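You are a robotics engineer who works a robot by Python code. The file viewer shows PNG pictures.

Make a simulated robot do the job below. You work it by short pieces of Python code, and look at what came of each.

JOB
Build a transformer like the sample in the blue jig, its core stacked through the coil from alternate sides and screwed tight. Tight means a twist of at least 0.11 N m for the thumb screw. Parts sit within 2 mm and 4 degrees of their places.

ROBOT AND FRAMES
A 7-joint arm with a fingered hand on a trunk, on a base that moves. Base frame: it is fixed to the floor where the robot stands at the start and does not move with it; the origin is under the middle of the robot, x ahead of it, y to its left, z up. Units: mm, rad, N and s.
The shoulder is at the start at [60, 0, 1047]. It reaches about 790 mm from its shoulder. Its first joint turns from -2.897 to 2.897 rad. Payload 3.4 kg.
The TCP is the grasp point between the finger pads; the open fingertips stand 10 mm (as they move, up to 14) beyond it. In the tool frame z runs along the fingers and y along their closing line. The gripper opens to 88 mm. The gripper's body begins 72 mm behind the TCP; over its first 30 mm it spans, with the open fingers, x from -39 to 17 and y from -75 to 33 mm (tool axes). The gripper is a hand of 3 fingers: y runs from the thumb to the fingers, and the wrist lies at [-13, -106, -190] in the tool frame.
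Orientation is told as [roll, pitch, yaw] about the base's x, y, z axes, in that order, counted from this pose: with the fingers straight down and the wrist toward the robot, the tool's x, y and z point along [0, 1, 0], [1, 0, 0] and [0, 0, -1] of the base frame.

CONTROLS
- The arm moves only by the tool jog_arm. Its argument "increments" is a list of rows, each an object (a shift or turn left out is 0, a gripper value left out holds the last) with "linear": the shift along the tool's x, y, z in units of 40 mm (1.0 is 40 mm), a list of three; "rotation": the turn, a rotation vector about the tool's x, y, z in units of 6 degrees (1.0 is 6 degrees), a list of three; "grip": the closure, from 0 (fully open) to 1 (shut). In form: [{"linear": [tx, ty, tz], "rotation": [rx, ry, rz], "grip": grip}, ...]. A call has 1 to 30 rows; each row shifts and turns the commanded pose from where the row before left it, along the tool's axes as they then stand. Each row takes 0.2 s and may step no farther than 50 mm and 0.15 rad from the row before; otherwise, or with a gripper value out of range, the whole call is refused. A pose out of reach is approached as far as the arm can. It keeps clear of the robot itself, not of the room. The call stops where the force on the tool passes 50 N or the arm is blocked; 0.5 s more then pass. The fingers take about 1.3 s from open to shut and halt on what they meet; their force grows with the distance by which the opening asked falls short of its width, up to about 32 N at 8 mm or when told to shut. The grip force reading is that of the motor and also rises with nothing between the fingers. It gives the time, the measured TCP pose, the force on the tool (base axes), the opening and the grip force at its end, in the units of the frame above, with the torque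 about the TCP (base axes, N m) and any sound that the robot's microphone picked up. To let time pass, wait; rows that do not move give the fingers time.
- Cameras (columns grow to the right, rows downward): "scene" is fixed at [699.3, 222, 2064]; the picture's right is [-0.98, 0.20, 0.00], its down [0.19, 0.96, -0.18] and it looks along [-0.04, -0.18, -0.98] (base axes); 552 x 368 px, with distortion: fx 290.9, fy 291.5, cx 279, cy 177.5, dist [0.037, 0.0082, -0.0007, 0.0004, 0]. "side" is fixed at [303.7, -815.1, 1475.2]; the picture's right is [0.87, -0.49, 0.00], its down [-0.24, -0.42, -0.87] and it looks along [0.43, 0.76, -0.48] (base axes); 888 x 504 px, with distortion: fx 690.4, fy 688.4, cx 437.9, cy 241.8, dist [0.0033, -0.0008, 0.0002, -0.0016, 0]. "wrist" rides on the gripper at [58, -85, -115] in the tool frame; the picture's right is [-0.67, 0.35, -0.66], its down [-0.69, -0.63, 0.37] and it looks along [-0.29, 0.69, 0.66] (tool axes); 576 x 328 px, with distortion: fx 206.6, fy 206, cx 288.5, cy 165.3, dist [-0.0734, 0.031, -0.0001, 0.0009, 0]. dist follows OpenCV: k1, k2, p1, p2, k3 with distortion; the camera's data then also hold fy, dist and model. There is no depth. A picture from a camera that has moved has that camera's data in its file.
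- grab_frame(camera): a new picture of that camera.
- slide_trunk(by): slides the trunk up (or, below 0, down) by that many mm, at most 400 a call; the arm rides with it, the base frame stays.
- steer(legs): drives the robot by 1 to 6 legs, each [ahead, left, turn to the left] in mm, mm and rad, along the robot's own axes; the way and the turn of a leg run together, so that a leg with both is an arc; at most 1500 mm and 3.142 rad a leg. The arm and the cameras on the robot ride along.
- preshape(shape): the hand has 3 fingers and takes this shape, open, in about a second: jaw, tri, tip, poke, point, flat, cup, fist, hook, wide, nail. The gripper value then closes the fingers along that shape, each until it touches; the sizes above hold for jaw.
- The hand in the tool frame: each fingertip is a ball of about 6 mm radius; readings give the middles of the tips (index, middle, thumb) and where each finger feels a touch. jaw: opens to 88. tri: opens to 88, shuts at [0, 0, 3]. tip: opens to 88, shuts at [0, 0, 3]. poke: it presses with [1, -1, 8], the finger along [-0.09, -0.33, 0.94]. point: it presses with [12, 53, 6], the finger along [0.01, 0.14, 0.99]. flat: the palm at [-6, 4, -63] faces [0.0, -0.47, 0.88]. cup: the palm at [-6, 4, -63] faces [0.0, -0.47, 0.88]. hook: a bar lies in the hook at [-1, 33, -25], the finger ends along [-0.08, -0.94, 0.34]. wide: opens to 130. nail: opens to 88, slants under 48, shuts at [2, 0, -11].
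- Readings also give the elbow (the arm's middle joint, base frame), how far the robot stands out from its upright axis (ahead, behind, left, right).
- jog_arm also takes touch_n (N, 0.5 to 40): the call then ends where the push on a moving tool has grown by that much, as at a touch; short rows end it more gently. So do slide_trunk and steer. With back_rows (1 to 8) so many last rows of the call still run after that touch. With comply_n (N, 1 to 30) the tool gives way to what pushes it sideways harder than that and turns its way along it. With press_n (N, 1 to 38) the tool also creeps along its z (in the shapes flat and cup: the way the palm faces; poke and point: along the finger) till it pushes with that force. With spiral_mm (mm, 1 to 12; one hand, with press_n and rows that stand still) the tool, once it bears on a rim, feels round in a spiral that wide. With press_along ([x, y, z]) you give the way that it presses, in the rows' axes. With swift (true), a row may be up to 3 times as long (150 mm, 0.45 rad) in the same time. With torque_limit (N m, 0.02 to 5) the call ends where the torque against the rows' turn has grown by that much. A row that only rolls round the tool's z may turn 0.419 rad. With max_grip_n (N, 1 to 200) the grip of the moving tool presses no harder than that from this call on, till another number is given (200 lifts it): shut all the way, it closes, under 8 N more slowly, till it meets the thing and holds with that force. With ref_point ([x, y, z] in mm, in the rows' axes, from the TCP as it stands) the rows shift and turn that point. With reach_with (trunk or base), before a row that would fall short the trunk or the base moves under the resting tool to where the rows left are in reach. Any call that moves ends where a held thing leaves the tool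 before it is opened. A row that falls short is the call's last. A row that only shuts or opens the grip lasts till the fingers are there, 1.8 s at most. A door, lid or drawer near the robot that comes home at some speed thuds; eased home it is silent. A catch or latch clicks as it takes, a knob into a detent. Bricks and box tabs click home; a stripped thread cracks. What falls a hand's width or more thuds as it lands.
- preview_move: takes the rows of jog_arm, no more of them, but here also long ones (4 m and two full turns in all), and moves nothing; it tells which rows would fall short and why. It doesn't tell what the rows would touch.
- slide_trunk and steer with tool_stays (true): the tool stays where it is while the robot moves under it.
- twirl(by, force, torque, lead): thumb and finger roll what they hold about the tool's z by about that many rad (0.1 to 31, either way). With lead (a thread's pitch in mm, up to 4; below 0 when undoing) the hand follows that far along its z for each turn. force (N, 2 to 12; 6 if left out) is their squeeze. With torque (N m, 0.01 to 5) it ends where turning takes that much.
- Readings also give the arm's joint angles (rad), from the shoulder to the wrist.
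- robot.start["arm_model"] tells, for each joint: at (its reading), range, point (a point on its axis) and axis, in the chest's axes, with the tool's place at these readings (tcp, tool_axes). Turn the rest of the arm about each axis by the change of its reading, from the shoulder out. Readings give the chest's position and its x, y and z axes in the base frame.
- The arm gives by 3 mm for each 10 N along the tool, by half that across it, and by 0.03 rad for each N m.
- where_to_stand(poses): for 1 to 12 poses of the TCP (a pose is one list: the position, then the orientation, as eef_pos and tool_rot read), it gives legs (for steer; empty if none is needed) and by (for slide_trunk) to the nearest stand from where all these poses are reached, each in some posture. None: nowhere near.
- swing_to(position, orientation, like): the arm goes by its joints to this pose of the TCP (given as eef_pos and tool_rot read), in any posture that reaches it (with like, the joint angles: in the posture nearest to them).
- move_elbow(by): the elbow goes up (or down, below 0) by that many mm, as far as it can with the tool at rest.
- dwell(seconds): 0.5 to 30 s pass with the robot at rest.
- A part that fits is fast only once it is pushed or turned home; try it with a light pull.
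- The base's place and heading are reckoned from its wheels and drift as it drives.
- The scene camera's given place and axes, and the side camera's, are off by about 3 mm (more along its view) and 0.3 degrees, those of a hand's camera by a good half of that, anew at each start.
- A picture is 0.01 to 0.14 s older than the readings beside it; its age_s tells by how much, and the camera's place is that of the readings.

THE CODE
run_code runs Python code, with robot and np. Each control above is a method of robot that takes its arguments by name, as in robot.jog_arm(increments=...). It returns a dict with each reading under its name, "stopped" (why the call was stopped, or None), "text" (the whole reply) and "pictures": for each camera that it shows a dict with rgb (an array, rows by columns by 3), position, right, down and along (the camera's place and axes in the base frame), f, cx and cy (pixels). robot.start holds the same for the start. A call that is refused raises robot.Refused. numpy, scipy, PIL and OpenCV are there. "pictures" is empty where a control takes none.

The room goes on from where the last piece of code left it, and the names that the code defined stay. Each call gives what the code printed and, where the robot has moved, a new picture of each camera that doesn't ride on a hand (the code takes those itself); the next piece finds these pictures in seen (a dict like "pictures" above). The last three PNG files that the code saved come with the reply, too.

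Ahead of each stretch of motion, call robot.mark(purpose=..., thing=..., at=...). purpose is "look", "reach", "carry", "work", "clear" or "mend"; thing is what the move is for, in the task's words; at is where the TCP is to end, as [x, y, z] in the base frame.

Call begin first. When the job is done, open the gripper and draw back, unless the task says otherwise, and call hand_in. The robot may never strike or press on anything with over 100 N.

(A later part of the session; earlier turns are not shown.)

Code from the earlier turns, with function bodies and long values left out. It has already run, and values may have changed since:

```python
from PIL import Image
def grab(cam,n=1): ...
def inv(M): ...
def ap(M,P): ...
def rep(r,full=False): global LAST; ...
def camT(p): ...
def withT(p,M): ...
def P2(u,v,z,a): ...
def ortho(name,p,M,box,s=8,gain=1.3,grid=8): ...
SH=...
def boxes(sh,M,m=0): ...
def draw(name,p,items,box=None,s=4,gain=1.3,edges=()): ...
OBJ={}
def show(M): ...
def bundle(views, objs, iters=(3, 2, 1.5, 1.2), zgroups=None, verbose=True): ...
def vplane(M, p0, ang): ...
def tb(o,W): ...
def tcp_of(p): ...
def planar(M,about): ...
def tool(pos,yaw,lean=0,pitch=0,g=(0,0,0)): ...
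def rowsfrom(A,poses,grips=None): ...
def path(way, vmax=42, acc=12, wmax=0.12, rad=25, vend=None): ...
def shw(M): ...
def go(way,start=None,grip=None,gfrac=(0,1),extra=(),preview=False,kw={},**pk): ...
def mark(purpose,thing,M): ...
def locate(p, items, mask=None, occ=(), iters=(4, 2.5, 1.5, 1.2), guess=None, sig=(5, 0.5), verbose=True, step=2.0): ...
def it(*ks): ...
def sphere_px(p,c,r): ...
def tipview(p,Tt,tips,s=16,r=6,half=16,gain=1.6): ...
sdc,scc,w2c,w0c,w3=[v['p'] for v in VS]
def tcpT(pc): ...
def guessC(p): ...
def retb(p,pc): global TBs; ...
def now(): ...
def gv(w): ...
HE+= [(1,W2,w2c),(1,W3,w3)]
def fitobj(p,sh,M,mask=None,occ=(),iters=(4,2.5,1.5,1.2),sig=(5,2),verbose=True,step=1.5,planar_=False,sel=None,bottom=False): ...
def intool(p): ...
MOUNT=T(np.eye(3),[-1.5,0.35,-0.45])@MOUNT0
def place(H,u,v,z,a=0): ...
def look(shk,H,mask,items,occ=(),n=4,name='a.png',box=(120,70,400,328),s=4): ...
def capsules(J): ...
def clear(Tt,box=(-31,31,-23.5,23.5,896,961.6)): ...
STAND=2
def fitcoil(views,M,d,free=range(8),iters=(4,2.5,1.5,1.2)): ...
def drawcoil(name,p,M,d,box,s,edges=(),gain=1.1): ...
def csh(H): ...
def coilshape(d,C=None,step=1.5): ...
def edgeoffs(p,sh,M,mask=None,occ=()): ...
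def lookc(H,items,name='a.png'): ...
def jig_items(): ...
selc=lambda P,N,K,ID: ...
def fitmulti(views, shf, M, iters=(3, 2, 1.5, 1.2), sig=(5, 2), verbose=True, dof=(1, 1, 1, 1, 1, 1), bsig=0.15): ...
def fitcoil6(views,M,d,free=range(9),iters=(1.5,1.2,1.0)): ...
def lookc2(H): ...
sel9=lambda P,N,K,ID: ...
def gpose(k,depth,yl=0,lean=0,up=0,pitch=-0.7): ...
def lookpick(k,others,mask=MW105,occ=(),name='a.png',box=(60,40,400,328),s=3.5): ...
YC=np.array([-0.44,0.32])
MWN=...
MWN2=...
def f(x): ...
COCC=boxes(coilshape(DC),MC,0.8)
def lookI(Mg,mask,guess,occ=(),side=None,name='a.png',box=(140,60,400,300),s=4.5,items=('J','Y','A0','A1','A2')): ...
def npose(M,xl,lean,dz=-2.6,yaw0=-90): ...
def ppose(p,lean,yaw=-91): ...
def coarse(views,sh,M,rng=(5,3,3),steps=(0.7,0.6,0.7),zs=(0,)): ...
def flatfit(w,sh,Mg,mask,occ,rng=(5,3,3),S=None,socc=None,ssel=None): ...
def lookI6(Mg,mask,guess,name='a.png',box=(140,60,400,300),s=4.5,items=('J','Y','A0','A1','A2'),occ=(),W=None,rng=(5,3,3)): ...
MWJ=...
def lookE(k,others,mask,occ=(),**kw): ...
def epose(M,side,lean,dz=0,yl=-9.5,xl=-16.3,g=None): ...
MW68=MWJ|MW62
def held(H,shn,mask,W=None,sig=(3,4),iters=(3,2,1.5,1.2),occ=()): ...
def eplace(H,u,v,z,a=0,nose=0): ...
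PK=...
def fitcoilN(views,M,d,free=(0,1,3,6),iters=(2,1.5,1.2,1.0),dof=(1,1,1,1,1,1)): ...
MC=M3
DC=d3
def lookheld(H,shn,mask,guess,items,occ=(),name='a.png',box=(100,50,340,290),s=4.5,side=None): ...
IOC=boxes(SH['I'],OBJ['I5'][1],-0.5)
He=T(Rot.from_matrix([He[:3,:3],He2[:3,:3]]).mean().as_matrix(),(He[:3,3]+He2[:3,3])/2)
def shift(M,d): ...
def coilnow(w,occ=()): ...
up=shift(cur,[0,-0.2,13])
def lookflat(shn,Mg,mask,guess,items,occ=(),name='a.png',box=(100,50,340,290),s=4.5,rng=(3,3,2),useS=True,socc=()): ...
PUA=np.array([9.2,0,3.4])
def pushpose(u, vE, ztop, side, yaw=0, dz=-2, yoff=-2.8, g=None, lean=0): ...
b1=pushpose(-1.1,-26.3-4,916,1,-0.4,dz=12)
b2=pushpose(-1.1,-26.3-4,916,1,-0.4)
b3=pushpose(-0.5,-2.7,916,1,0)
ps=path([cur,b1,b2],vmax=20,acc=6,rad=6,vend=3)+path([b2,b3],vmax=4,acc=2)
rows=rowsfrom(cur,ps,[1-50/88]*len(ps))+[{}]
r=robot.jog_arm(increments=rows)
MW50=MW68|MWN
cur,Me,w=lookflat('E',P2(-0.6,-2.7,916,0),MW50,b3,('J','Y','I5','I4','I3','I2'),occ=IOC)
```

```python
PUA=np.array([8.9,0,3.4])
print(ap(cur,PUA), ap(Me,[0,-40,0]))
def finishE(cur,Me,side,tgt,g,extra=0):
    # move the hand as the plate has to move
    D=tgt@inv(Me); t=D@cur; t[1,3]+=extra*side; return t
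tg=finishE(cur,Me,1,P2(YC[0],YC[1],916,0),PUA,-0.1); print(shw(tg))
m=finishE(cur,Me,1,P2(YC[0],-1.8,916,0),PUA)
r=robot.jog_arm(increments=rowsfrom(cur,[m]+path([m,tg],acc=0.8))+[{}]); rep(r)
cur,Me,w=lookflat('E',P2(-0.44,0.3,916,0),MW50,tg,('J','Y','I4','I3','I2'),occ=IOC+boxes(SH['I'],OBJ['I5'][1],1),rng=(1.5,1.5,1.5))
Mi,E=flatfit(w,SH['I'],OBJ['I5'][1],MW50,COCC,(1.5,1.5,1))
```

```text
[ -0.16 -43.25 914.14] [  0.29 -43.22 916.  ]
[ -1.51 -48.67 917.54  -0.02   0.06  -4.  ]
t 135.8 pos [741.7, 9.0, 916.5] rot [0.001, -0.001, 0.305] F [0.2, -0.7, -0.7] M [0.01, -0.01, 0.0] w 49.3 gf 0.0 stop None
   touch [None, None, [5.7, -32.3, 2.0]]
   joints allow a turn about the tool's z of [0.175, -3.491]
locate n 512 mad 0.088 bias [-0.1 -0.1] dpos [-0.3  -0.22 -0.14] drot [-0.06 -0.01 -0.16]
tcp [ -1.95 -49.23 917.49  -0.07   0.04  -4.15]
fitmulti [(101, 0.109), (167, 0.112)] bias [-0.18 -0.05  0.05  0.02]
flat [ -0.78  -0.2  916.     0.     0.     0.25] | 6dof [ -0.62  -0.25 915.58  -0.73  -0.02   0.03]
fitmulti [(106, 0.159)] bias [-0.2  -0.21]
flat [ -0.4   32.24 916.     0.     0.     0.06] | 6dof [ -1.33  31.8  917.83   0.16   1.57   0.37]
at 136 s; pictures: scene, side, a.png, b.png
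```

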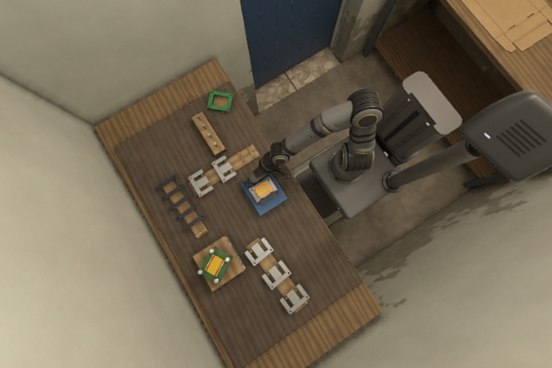

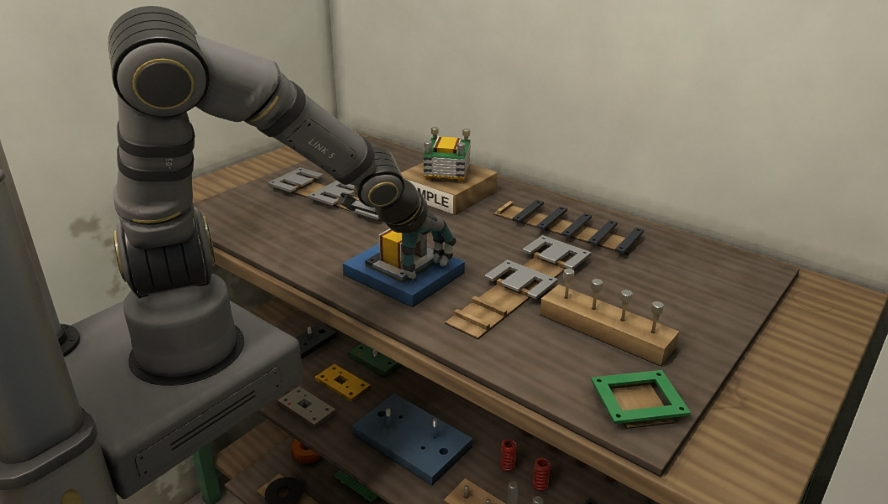

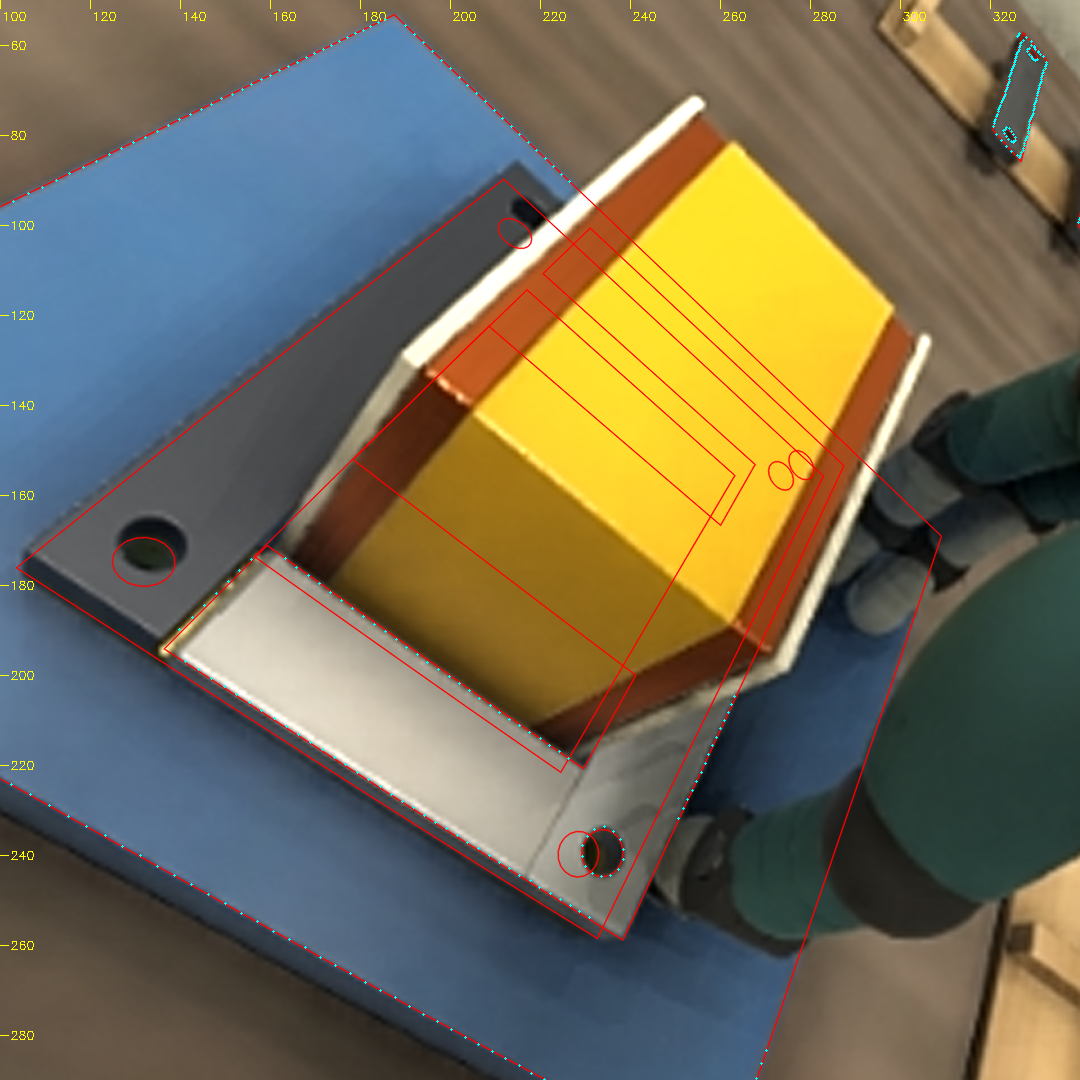

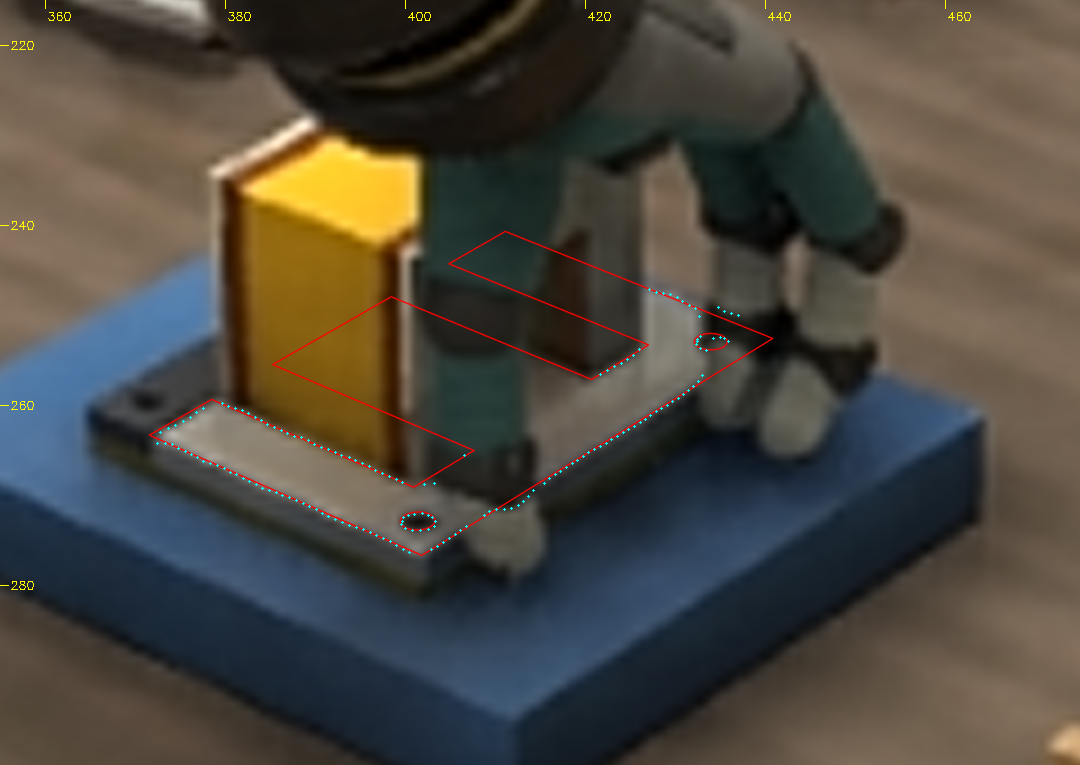

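```python
OBJ['I5']=('I',Mi)
tg=finishE(cur,Me,1,P2(YC[0],YC[1],916,0),PUA,0.0); print(shw(tg))
r=robot.jog_arm(increments=rowsfrom(cur,[tg])+[{},{}]); rep(r)
cur,Me,w=lookflat('E',P2(-0.44,0.3,916,0),MW50,tg,('J','Y','I4','I3','I2'),occ=IOC+boxes(SH['I'],OBJ['I5'][1],1),rng=(1,1,1))
Mi,E=flatfit(w,SH['I'],OBJ['I5'][1],MW50,COCC,(1,1,1)); coilnow(w,boxes(SH['E'],Me,0))
ortho('b.png',w,P2(0,0,916,0),(-56,-48,-20,48),10,grid=4)
```

```text
[ -1.82 -48.7  917.49  -0.07   0.04  -4.41]
t 136.6 pos [740.3, 10.9, 915.8] rot [0.001, -0.001, 0.305] F [-0.7, -0.7, 0.6] M [0.0, 0.03, 0.02] w 50.5 gf 0.0 stop None
   mean force [0.4, -1.0, -0.17]
   touch [[10.8, 30.0, 2.0], None, [5.7, -31.8, 1.3]]
   joints allow a turn about the tool's z of [0.175, -3.491]
locate n 514 mad 0.095 bias [-0.09 -0.14] dpos [-0.27 -0.28  0.02] drot [ 0.02 -0.02  0.27]
tcp [ -1.76 -48.56 917.51  -0.05   0.02  -4.14]
fitmulti [(98, 0.074), (166, 0.107)] bias [-0.28 -0.13  0.06  0.1 ]
flat [ -0.64   0.13 916.     0.     0.     0.29] | 6dof [ -0.53   0.1  915.88  -0.07  -0.27   0.25]
fitmulti [(105, 0.139)] bias [ 0.04 -0.2 ]
flat [ -0.38  32.09 916.     0.     0.     0.05] | 6dof [ -1.38  31.77 917.96   0.59   1.61   0.39]
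coil [ -0.73  -0.11 960.79   0.65  -0.42   0.28]
at 137 s; pictures: scene, side, a.png, b.png
```

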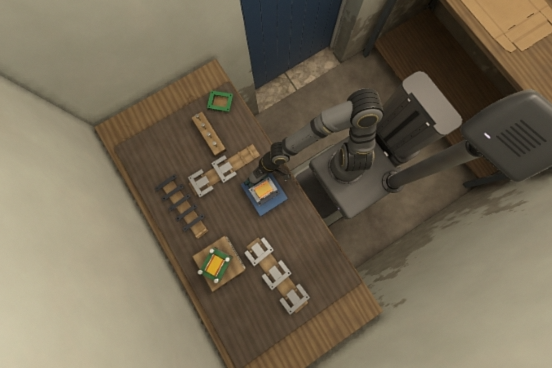

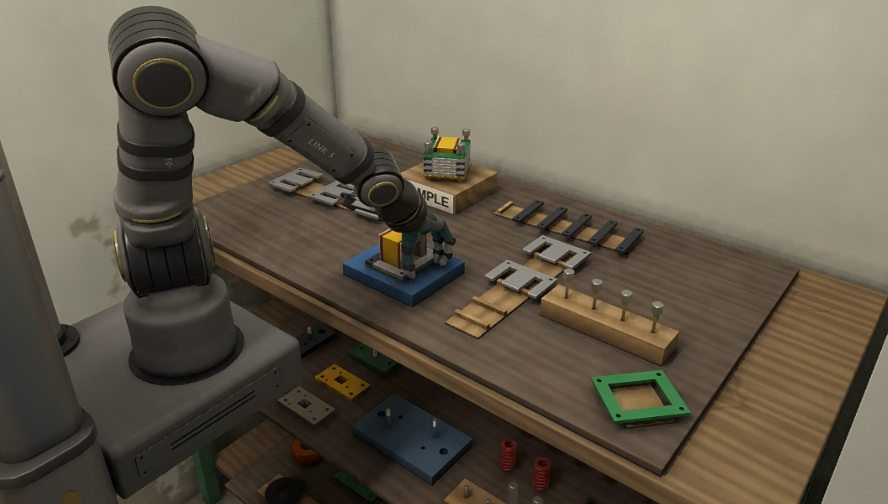

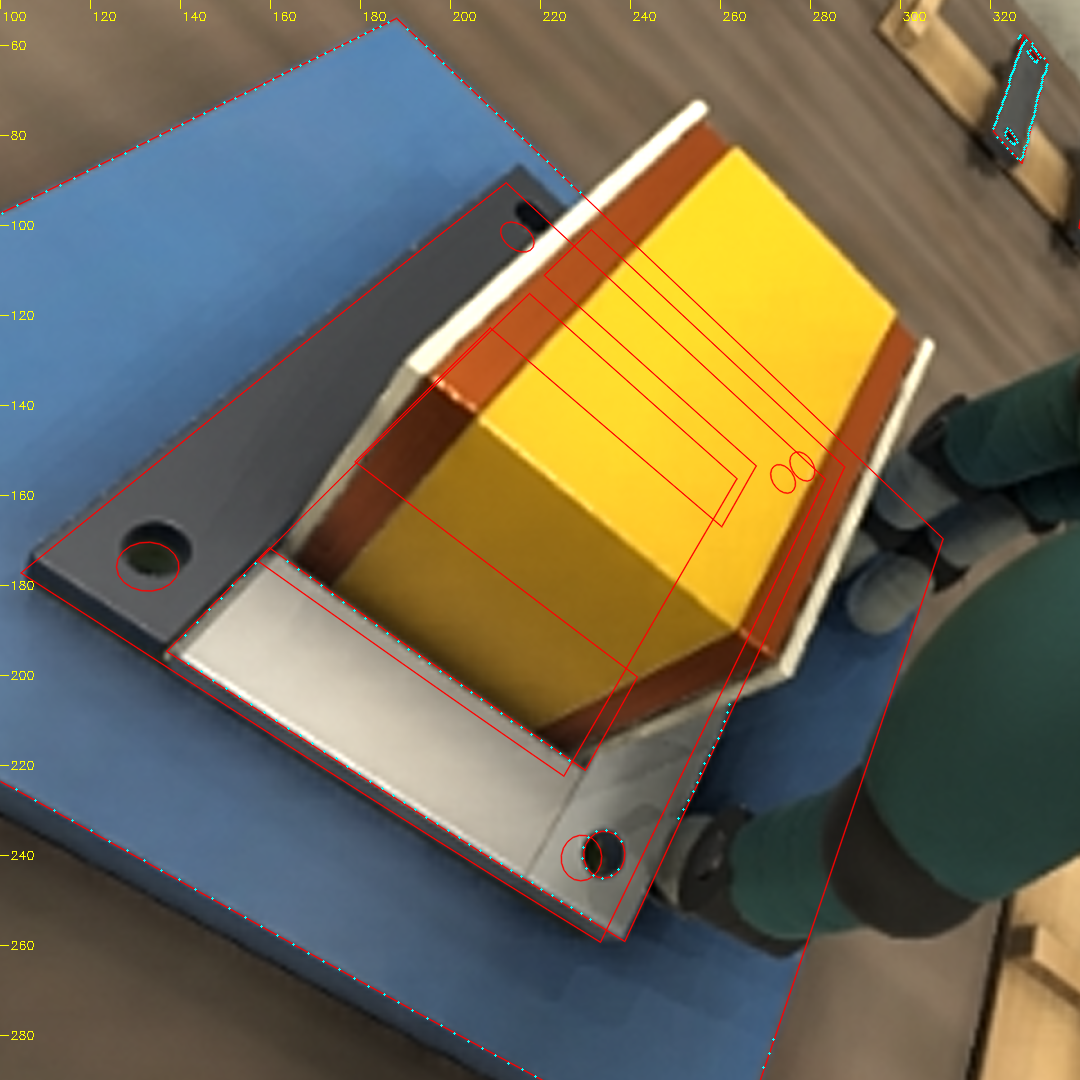

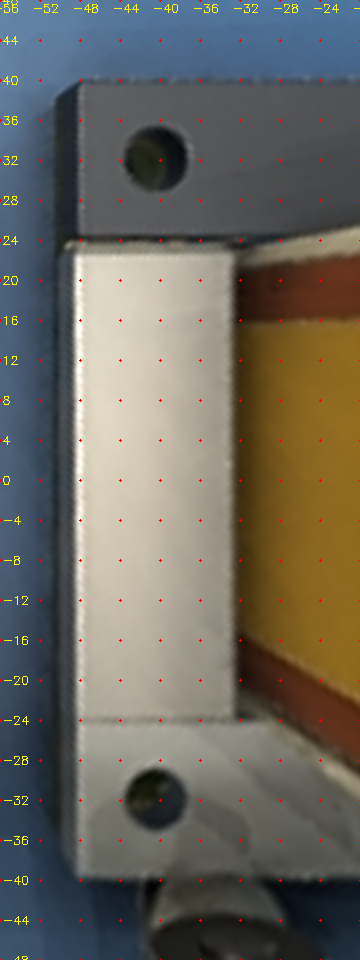

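```python
OBJ['A0']=('E',Me); OBJ['I5']=('I',Mi); STACK=['I5','A0']
GT=np.array([0.5,0,3.3])
def ipose(M,xl,lean,dz=0,yaw0=-90,g=None): return tool(ap(M,[xl,0,-2.6+dz]),show(M)[5]+yaw0,lean,0,GT if g is None else g)
for ln in (20,22,24):
    t=ipose(OBJ['I4'][1],0,ln); print(ln,np.linalg.norm(ap(t,[-13,-106,-190])-[-340.4,89.7,1051]))
hov=ipose(OBJ['I4'][1],0,23,30)
c1=shift(cur,[0,-10,8]); c2=tool([25,-70,975],-10,2); c3=tool([200,-55,965],-65,18)
go([c1,c2,c3,hov],start=cur,preview=True,vmax=46,wmax=0.14,acc=11,rad=20)
print(robot.preview_move(increments=rowsfrom(cur,[c1,c2,c3,hov,ipose(OBJ['I4'][1],0,23)]))['text'])
```

```text
20 555.7105859088753
22 549.5337863895654
24 543.4661830439674
16 every row is in reach
fingertips at the last pose, as now bent (base frame): [[1039.0, 96.0, 928.0], [1028.0, 91.0, 923.0], [1007.0, 151.0, 927.0]]
every row is in reach
fingertips at the last pose, as now bent (base frame): [[1039.0, 96.0, 898.0], [1028.0, 91.0, 893.0], [1007.0, 151.0, 897.0]]
at 137 s; pictures: scene, side
```

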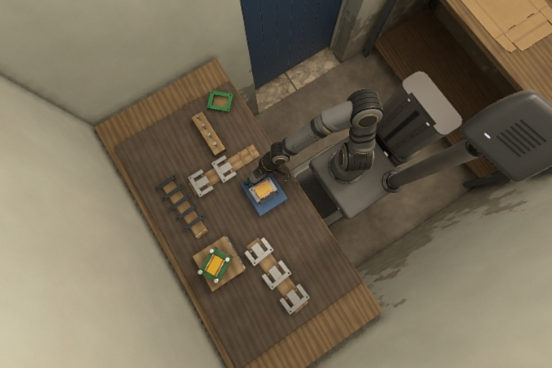

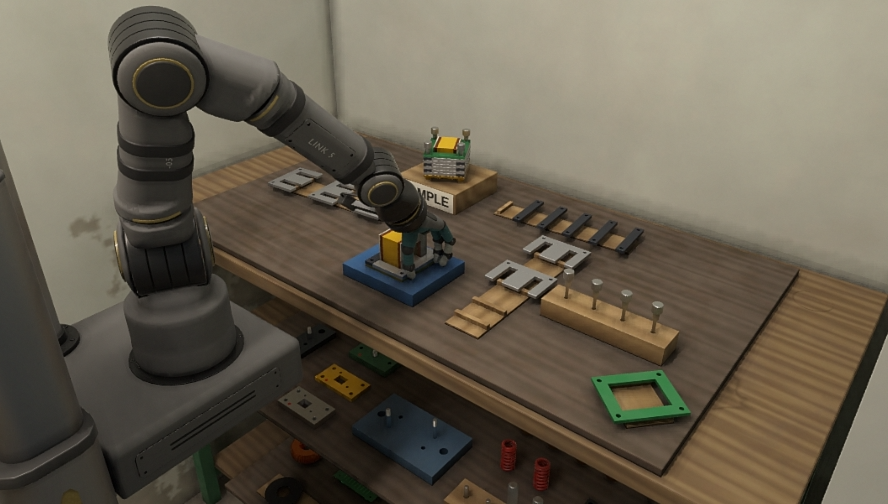

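```python
LI=22
hov=ipose(OBJ['I4'][1],0,LI,30)
mark('reach','I plate',ipose(OBJ['I4'][1],0,LI))
r=go([c1,c2,c3,hov],start=cur,vmax=46,wmax=0.14,acc=11,rad=20)
r=robot.preshape(shape='tip'); rep(r)
w,cur=lookE('I4',('I3','I2','I1','I0','A2'),MWJ,box=(100,20,420,328),s=3.3)
```

```text
t 140.2 pos [1020.3, 122.3, 928.4] rot [0.384, -0.002, -1.128] F [0.1, -0.1, -0.9] M [-0.02, 0.04, 0.01] w 51.0 gf 0.0 stop None
   joints allow a turn about the tool's z of [0.175, -1.222]
  now [299.05 -47.37 930.57  21.88   0.08 -86.04] err [ 0.48  0.04 -0.2 ] q [-2.77 -1.17 -2.33  0.78 -1.49  1.21  2.  ] tips [[5.2, 32.1, 4.5], [-8.9, 31.2, 4.1], [-0.6, -31.5, 3.0]]
t 141.1 pos [1020.5, 122.3, 928.6] rot [0.385, 0.0, -1.125] F [0.1, 0.0, -0.1] M [0.0, -0.01, 0.03] w 82.3 gf 0.1 stop None
locate n 340 mad 0.072 bias [-0.01  0.15] dpos [-0.3   0.46  1.77] drot [ 0.16  0.18 -0.06]
fit n 71 mad 0.045 bias [-0.05  0.01] sd [   0.12    0.06 1000.    570.    570.      0.17]
I4 moved [ 0.04  0.    0.    0.    0.   -0.09] tcp [297.9  -46.74 931.31  21.85   0.1  -85.95]
at 141 s; pictures: scene, side, a.png
```

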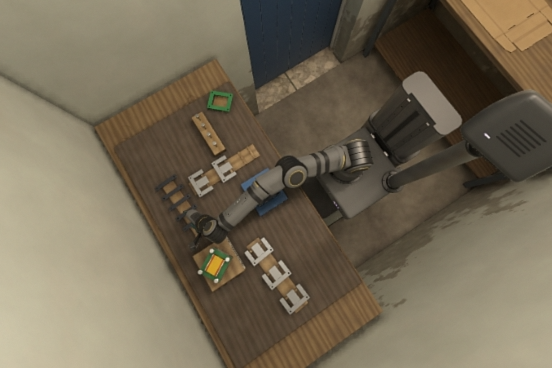

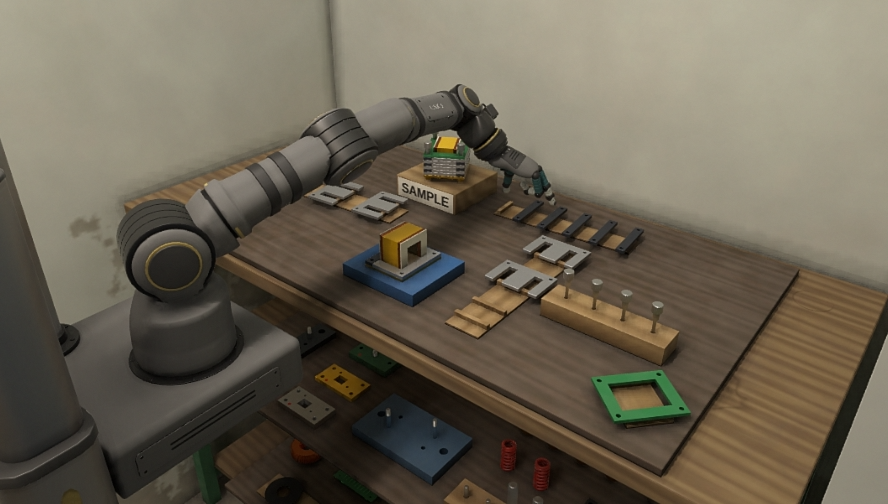

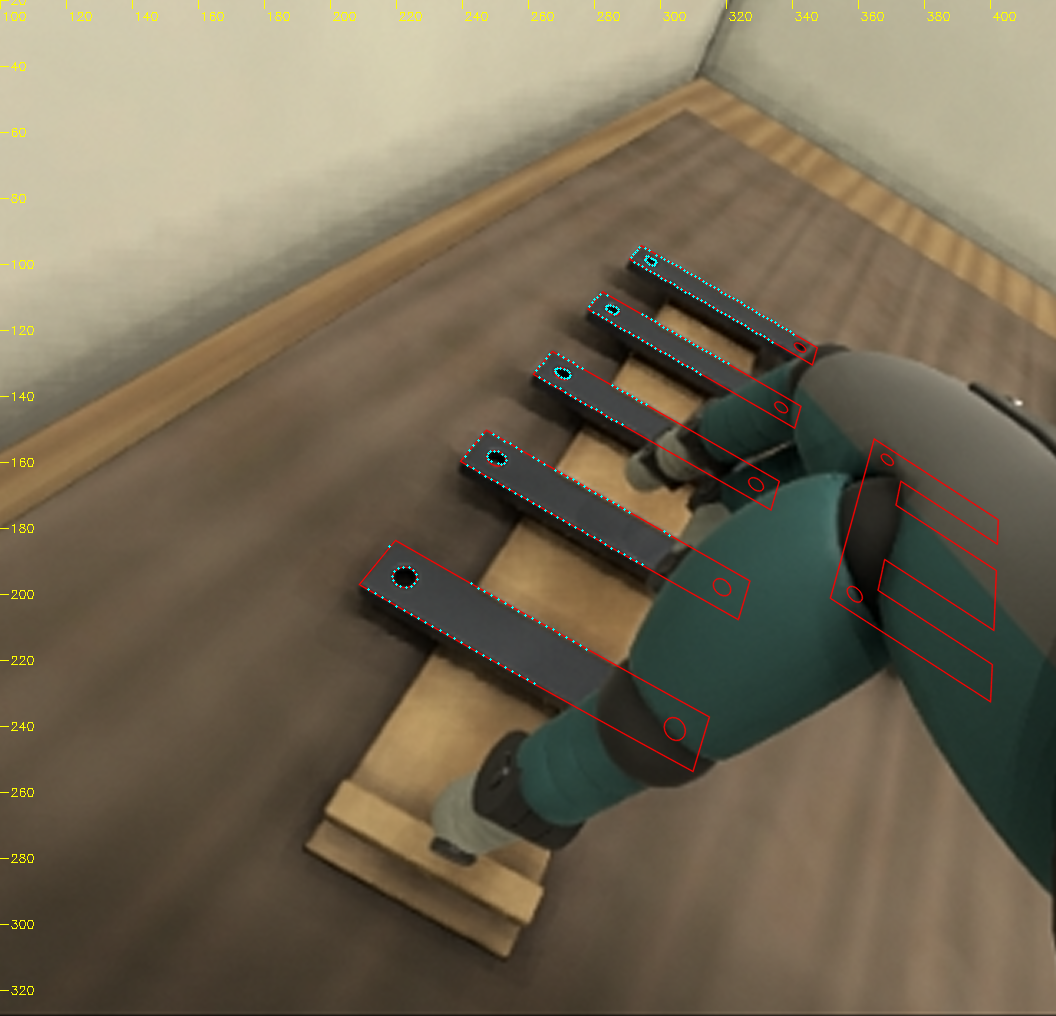

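```python
gp=ipose(OBJ['I4'][1],0,LI)
ps=path([cur,gp],vmax=5,acc=1.2,vend=2); print(len(ps))
r=robot.jog_arm(increments=rowsfrom(cur,ps,[1-27/88]*len(ps))+[{}]); rep(r); tips=np.array(r['fingertips']); print(tips)
MWT=MWN|MWN2|MW50
w,cur=lookE('I4',('I3','I2','I1','I0'),MWT,box=(200,110,350,270),s=6.5)
print(ap(inv(OBJ['I4'][1])@cur,tips))
Image.fromarray(tipview(w,cur,[tips[0],tips[0],tips[2]])).save('b.png')
```

```text
10
t 144.7 pos [1020.1, 120.7, 900.2] rot [0.384, -0.001, -1.116] F [0.0, 0.0, 0.1] M [0.0, 0.0, 0.0] w 28.9 gf 0.0 stop None
   joints allow a turn about the tool's z of [0.175, -2.269]
[[  0.   19.8   2.9]
 [ -7.4  -3.  -40.1]
 [  0.3 -20.6   1.7]]
locate n 371 mad 0.076 bias [0.01 0.13] dpos [-0.21 -0.1   0.38] drot [0.14 0.14 0.15]
fit n 65 mad 0.078 bias [-0.04  0.02] sd [   0.11    0.08 1000.    570.    570.      0.2 ]
I4 moved [ 0.12  0.01  0.    0.    0.   -0.01] tcp [297.64 -47.65 901.43  21.92   0.11 -85.44]
[[ -1.64 -19.98  -1.79]
 [-24.66   2.65  35.38]
 [ -1.98  20.42  -0.49]]
at 145 s; pictures: scene, side, a.png, b.png
```

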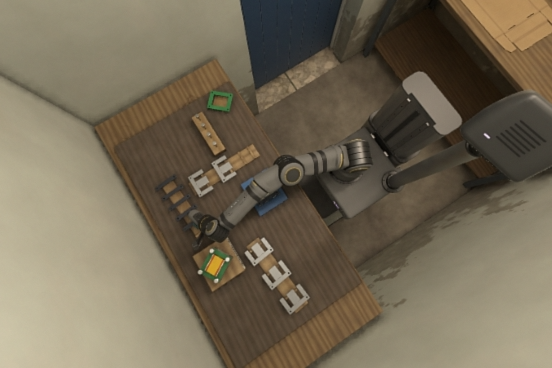

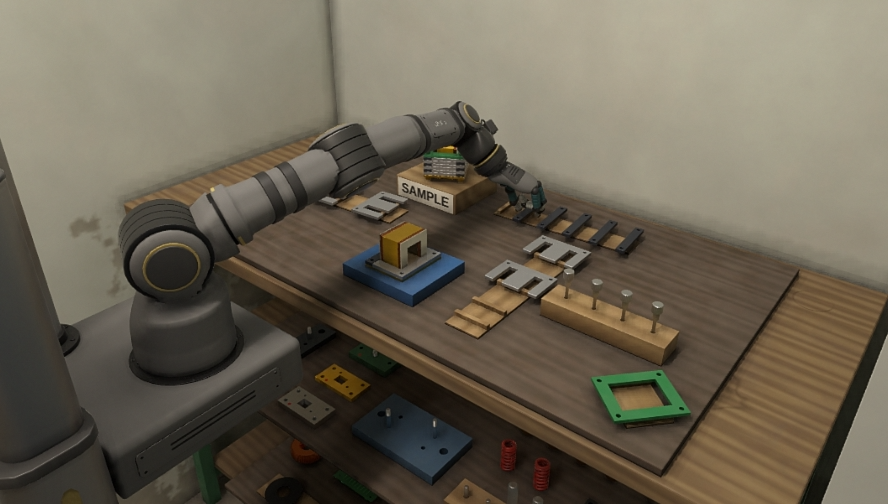

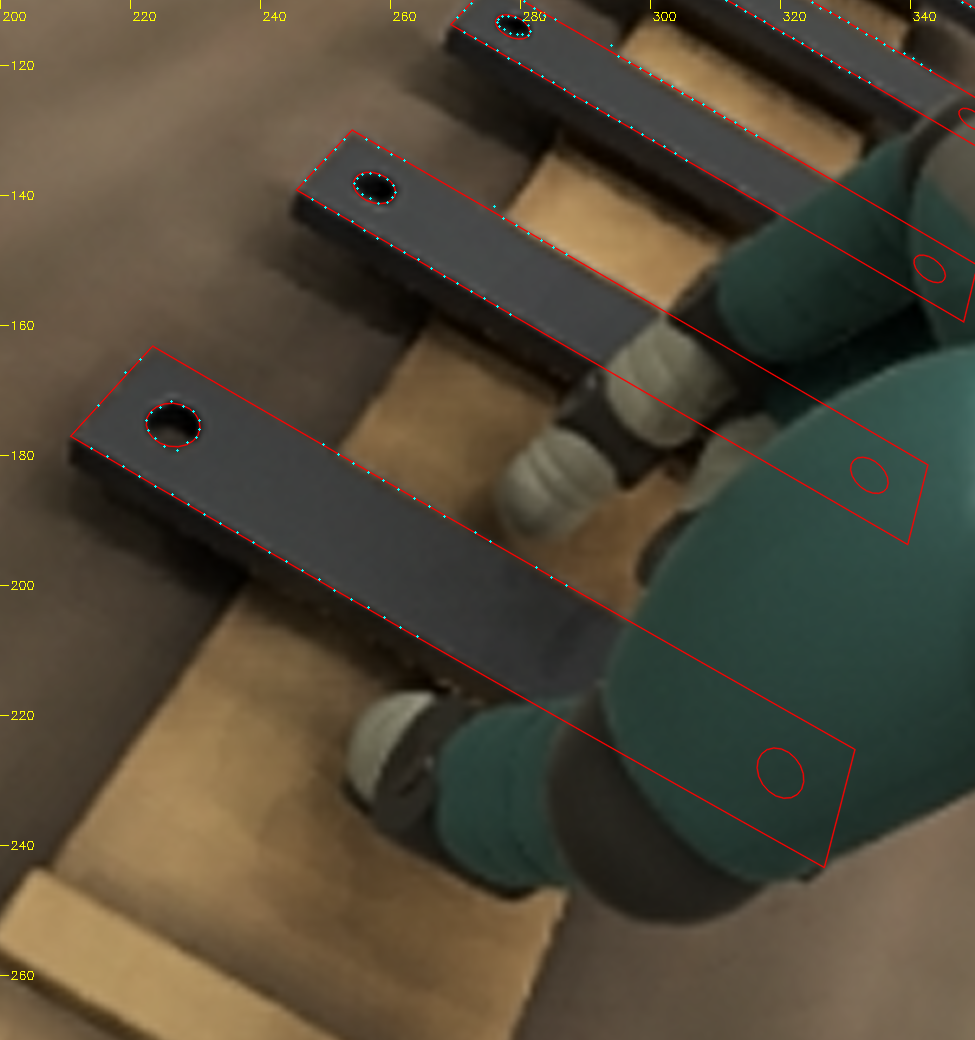

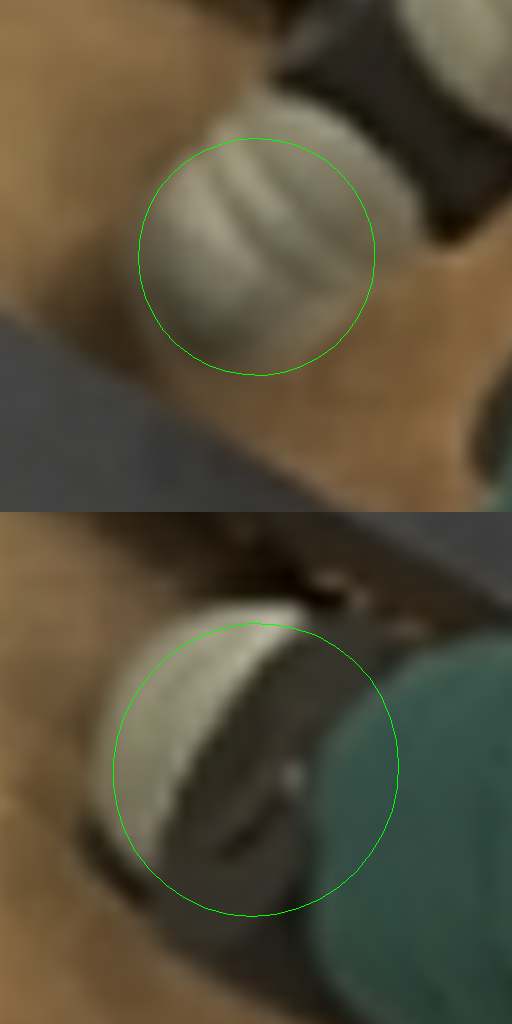

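```python
GT=np.array([0.2,0,2.8])
gp=ipose(OBJ['I4'][1],0,LI,-0.3); print(gp[:3,3]-cur[:3,3])
rows=rowsfrom(cur,[gp],[1-19/88])+[{},{},{'grip':1},{},{}]
r=robot.jog_arm(increments=rows,max_grip_n=8); rep(r); tips=np.array(r['fingertips'])
w,cur=lookE('I4',('I3','I2','I1','I0'),MWT,box=(200,110,350,270),s=6.5)
Di=inv(OBJ['I4'][1])@cur; print(ap(Di,tips),ap(Di,GT),[None if t is None else ap(Di,t) for t in r['touch']])
```

```text
[ 1.55  0.31 -1.32]
t 146.7 pos [1022.7, 122.0, 898.4] rot [0.384, -0.001, -1.116] F [0.4, -0.4, -0.7] M [0.01, -0.02, 0.01] w 11.1 gf 8.4 stop None
   mean force [0.05, 0.06, -0.03]
   touch [[-0.3, 6.8, 2.9], None, [-0.2, -8.8, 2.4]]
   joints allow a turn about the tool's z of [0.175, -2.269]
locate n 360 mad 0.161 bias [-0.02  0.13] dpos [ 3.46 -3.76 -6.08] drot [-0.7   0.18 -0.35]
fit n 65 mad 0.099 bias [-0.3   0.06] sd [   0.11    0.09 1000.    570.    570.      0.21]
I4 moved [ 0.16 -0.28  0.    0.    0.    1.2 ] tcp [301.5  -52.05 895.1   21.76  -0.64 -85.72]
[[  1.34 -14.74  -7.53]
 [-22.79  -0.85  34.37]
 [  1.45  10.26  -7.55]] [ 1.67 -4.65 -7.92] [array([  1.09, -11.45,  -8.12]), None, array([ 1.34,  4.16, -7.79])]
at 147 s; pictures: scene, side, a.png
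```

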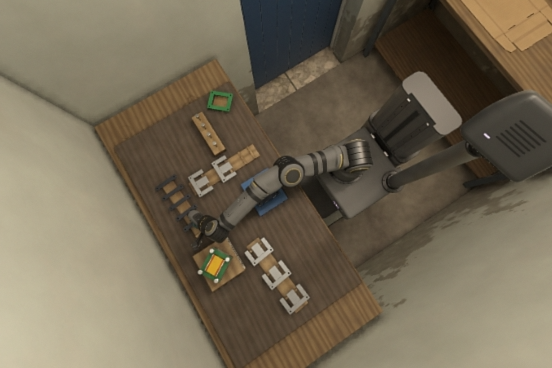

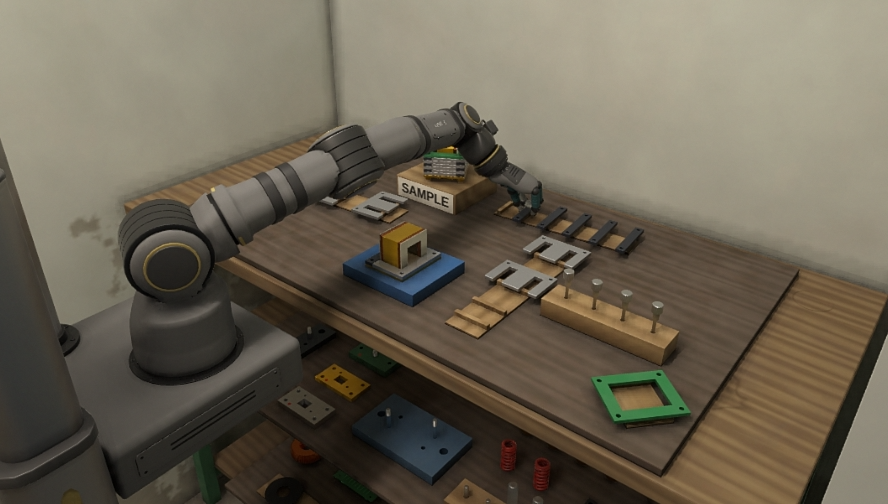

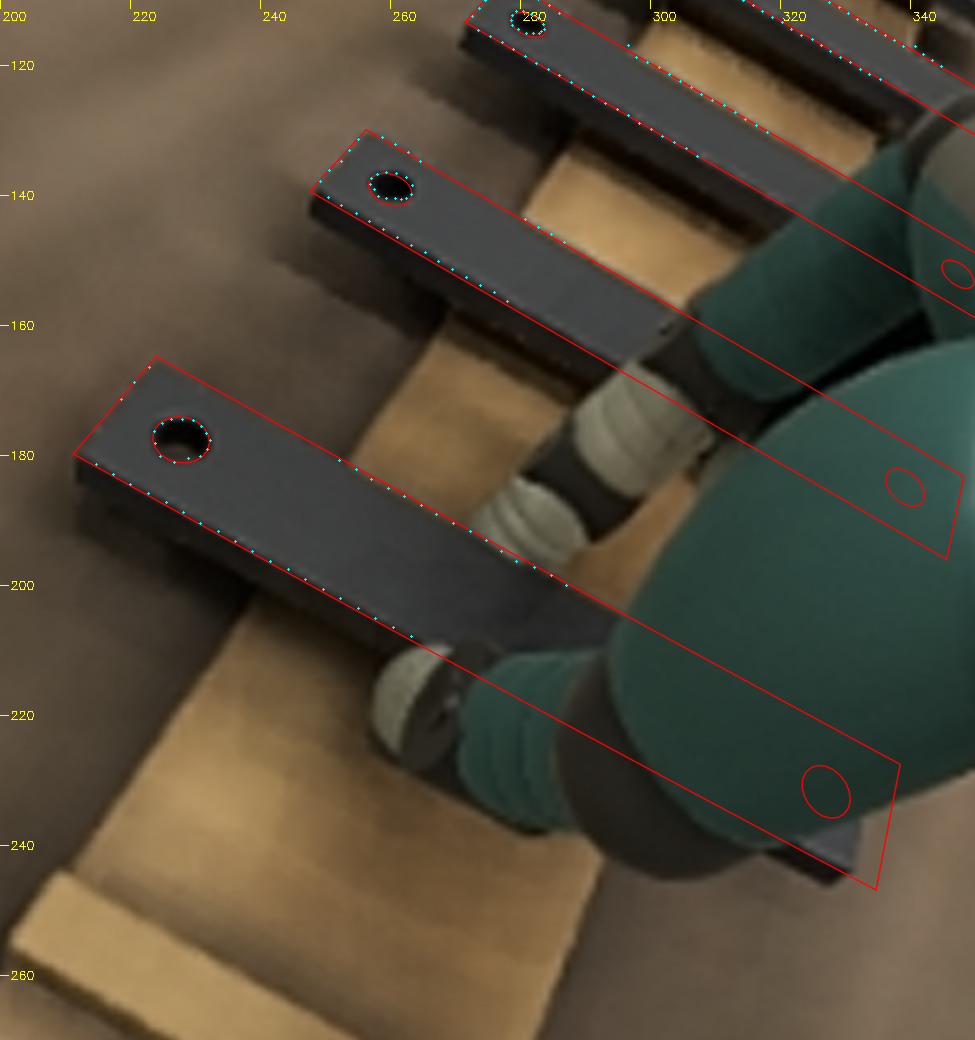

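```python
W=grab('wrist',5)
w,Es=locate(W,it('I3','I2','I1','I0'),MWT,guess=gp@MOUNT,sig=(1.0,0.3),iters=(3,2,1.2)); cur=retb(W,w); print(shw(cur),shw(gp))
Mi,E=flatfit(w,SH['I'],P2(300.5,-46.5,900.5,4.3),MWT,(),(2,2,2)); OBJ['I4']=('I',Mi)
Di=inv(Mi)@cur; print(ap(Di,tips),ap(Di,GT),[None if t is None else ap(Di,t) for t in r['touch']])
draw('a.png',w,it('I4','I3','I2'),(200,110,350,270),6.5,edges=Es+E)
```

```text
locate n 314 mad 0.078 bias [0.02 0.1 ] dpos [ 0.29 -0.06 -0.17] drot [0.1  0.07 0.27]
[299.72 -47.2  899.81  21.93   0.1  -85.4 ] [299.2  -47.34 900.11  22.     0.   -85.68]
fitmulti [(67, 0.093)] bias [-0.05 -0.  ]
flat [300.26 -45.71 900.5    0.     0.     5.82] | 6dof [300.18 -45.7  900.56   0.66  -0.29   6.04]
[[  0.22 -11.54  -2.96]
 [-24.05   1.8   39.03]
 [  0.33  13.46  -2.65]] [ 0.55 -1.45 -3.22] [array([-0.02, -8.24, -3.51]), None, array([ 0.22,  7.36, -2.98])]
at 147 s; pictures: a.png
```

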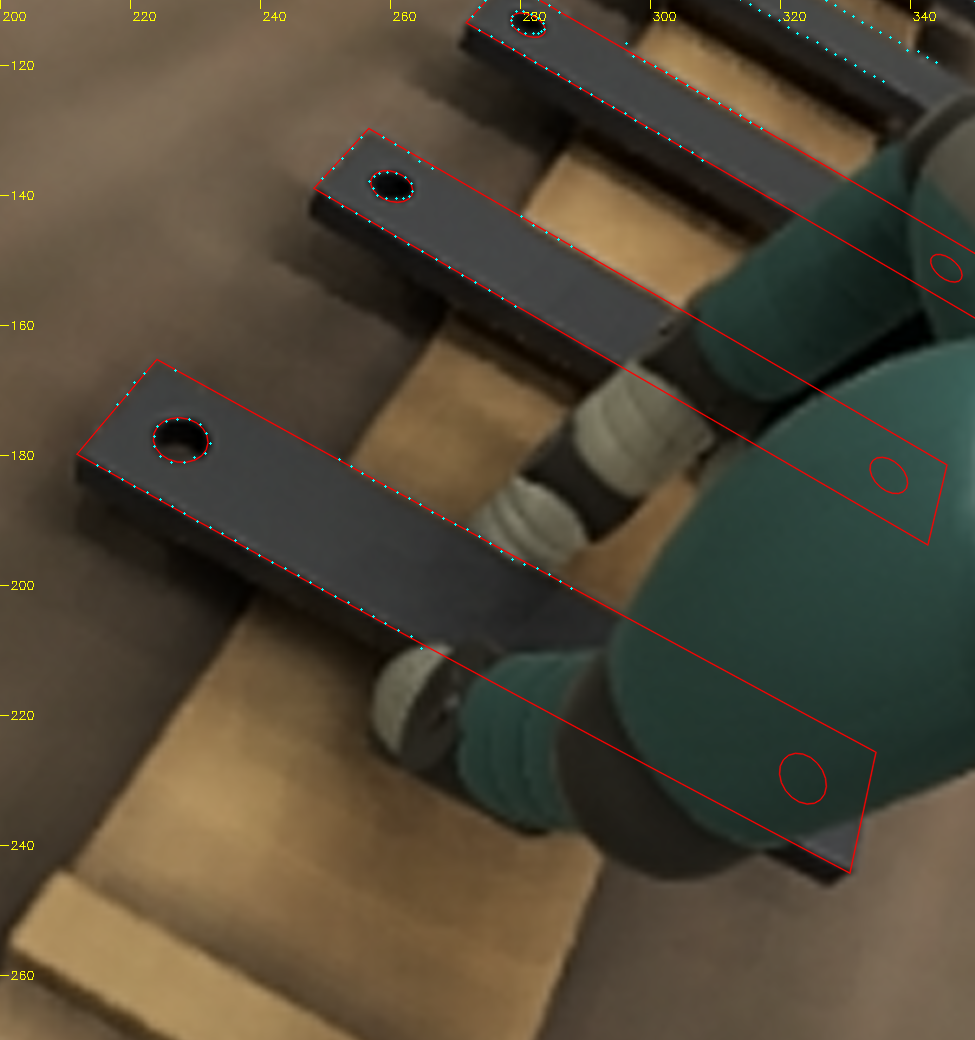

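```python
GT=np.array([0,-1.3,2.8])
Hi0=inv(cur)@Mi
up=shift(cur,[-4,0,20]); mark('carry','I plate',place(Hi0,40.5,-32.5,925,180))
r=go([up],start=cur,acc=4)
Hi,E,W=held(Hi0,'I',MWT,sig=(1.5,4))
draw('a.png',intool(W),[(SH['I'],Hi)],(200,110,350,270),6.5,edges=[E])
```

```text
t 148.2 pos [1019.8, 121.3, 918.0] rot [0.384, -0.001, -1.116] F [0.0, -0.2, -1.1] M [0.01, 0.02, 0.01] w 11.0 gf 7.7 stop None
   touch [[0.0, 7.0, 3.6], None, [-0.9, -7.6, 2.6]]
   joints allow a turn about the tool's z of [0.175, -1.396]
  now [297.04 -46.98 920.07  21.95   0.07 -85.38] err [1.32 0.23 0.27] q [-2.7  -1.22 -2.19  0.83 -1.63  1.23  2.03] tips [[0.2, 10.1, 2.5], [-6.7, -1.8, -49.3], [-0.1, -14.9, 2.1]]
fit n 68 mad 0.09 bias [0.03 0.01] sd [0.35 0.79 1.17 1.17 1.3  0.91]
in hand [-0.06  0.25  0.23  1.01 -0.4  -0.67]
at 148 s; pictures: scene, side, a.png
```

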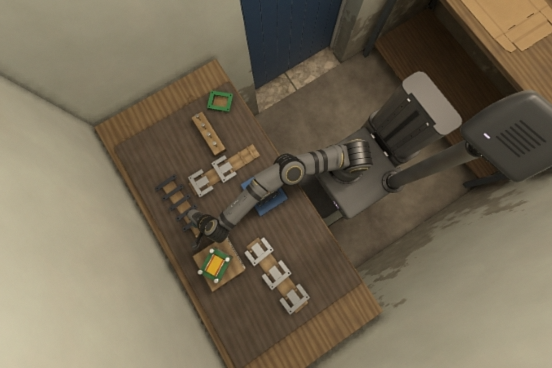

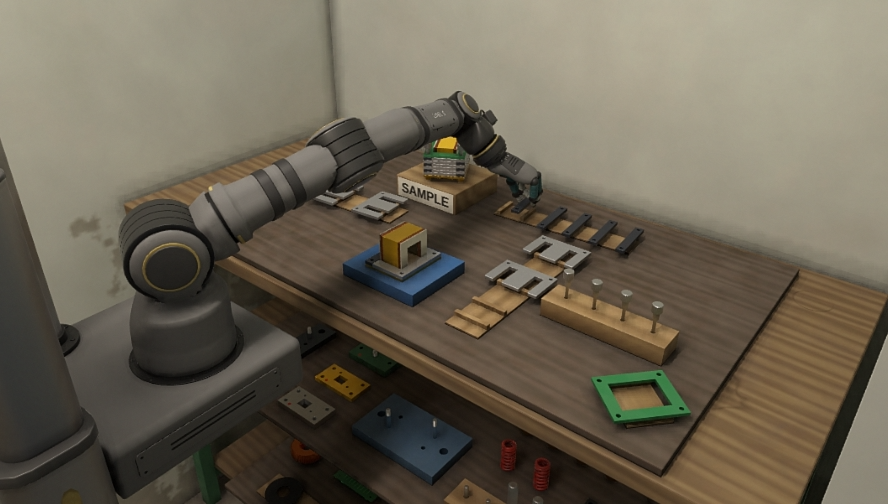

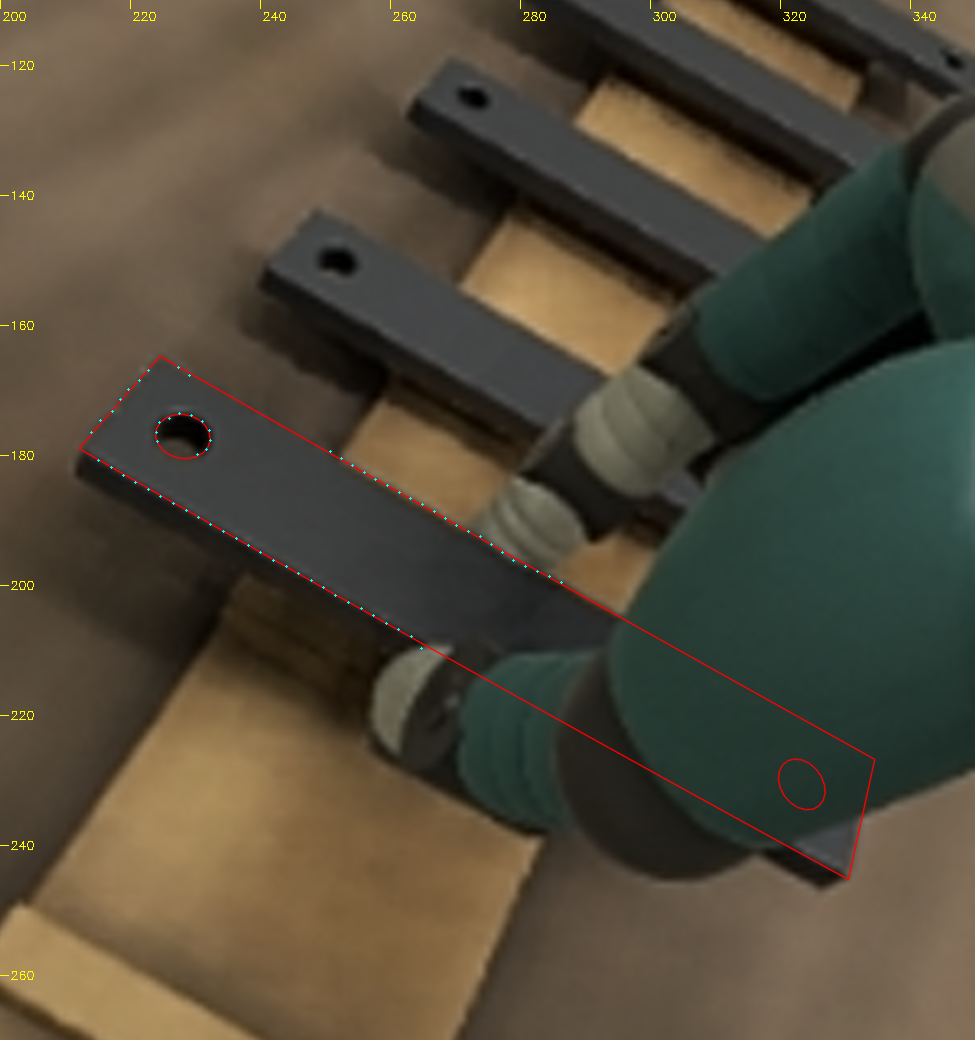

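```python
Hi=Hi0
w1=place(Hi,250,-55,932,15); w2=place(Hi,130,-75,934,85); w3=place(Hi,60,-62,932,165); w4=place(Hi,39.5,-37,928.5,180)
for t in (w1,w2,w3,w4): print(shw(t),np.linalg.norm(ap(t,[-13,-106,-190])-[-340.4,89.7,1051]))
go([w1,w2,w3,w4],start=cur,vmax=34,wmax=0.135,acc=8,rad=25,preview=True)
```

```text
[249.71 -56.55 931.31  21.93   0.1  -76.22] 491.17417872002613
[131.36 -75.8  933.31  21.93   0.1   -6.22] 432.2282575023683
[ 61.03 -60.8  931.31  21.93   0.1   73.78] 531.3968144750963
[ 40.18 -35.57 927.81  21.93   0.1   88.78] 518.9717321759994
27 every row is in reach
fingertips at the last pose, as now bent (base frame): [[767.0, 47.0, 942.0], [796.0, 45.0, 988.0], [776.0, 24.0, 943.0]]
at 148 s; pictures: scene, side
```

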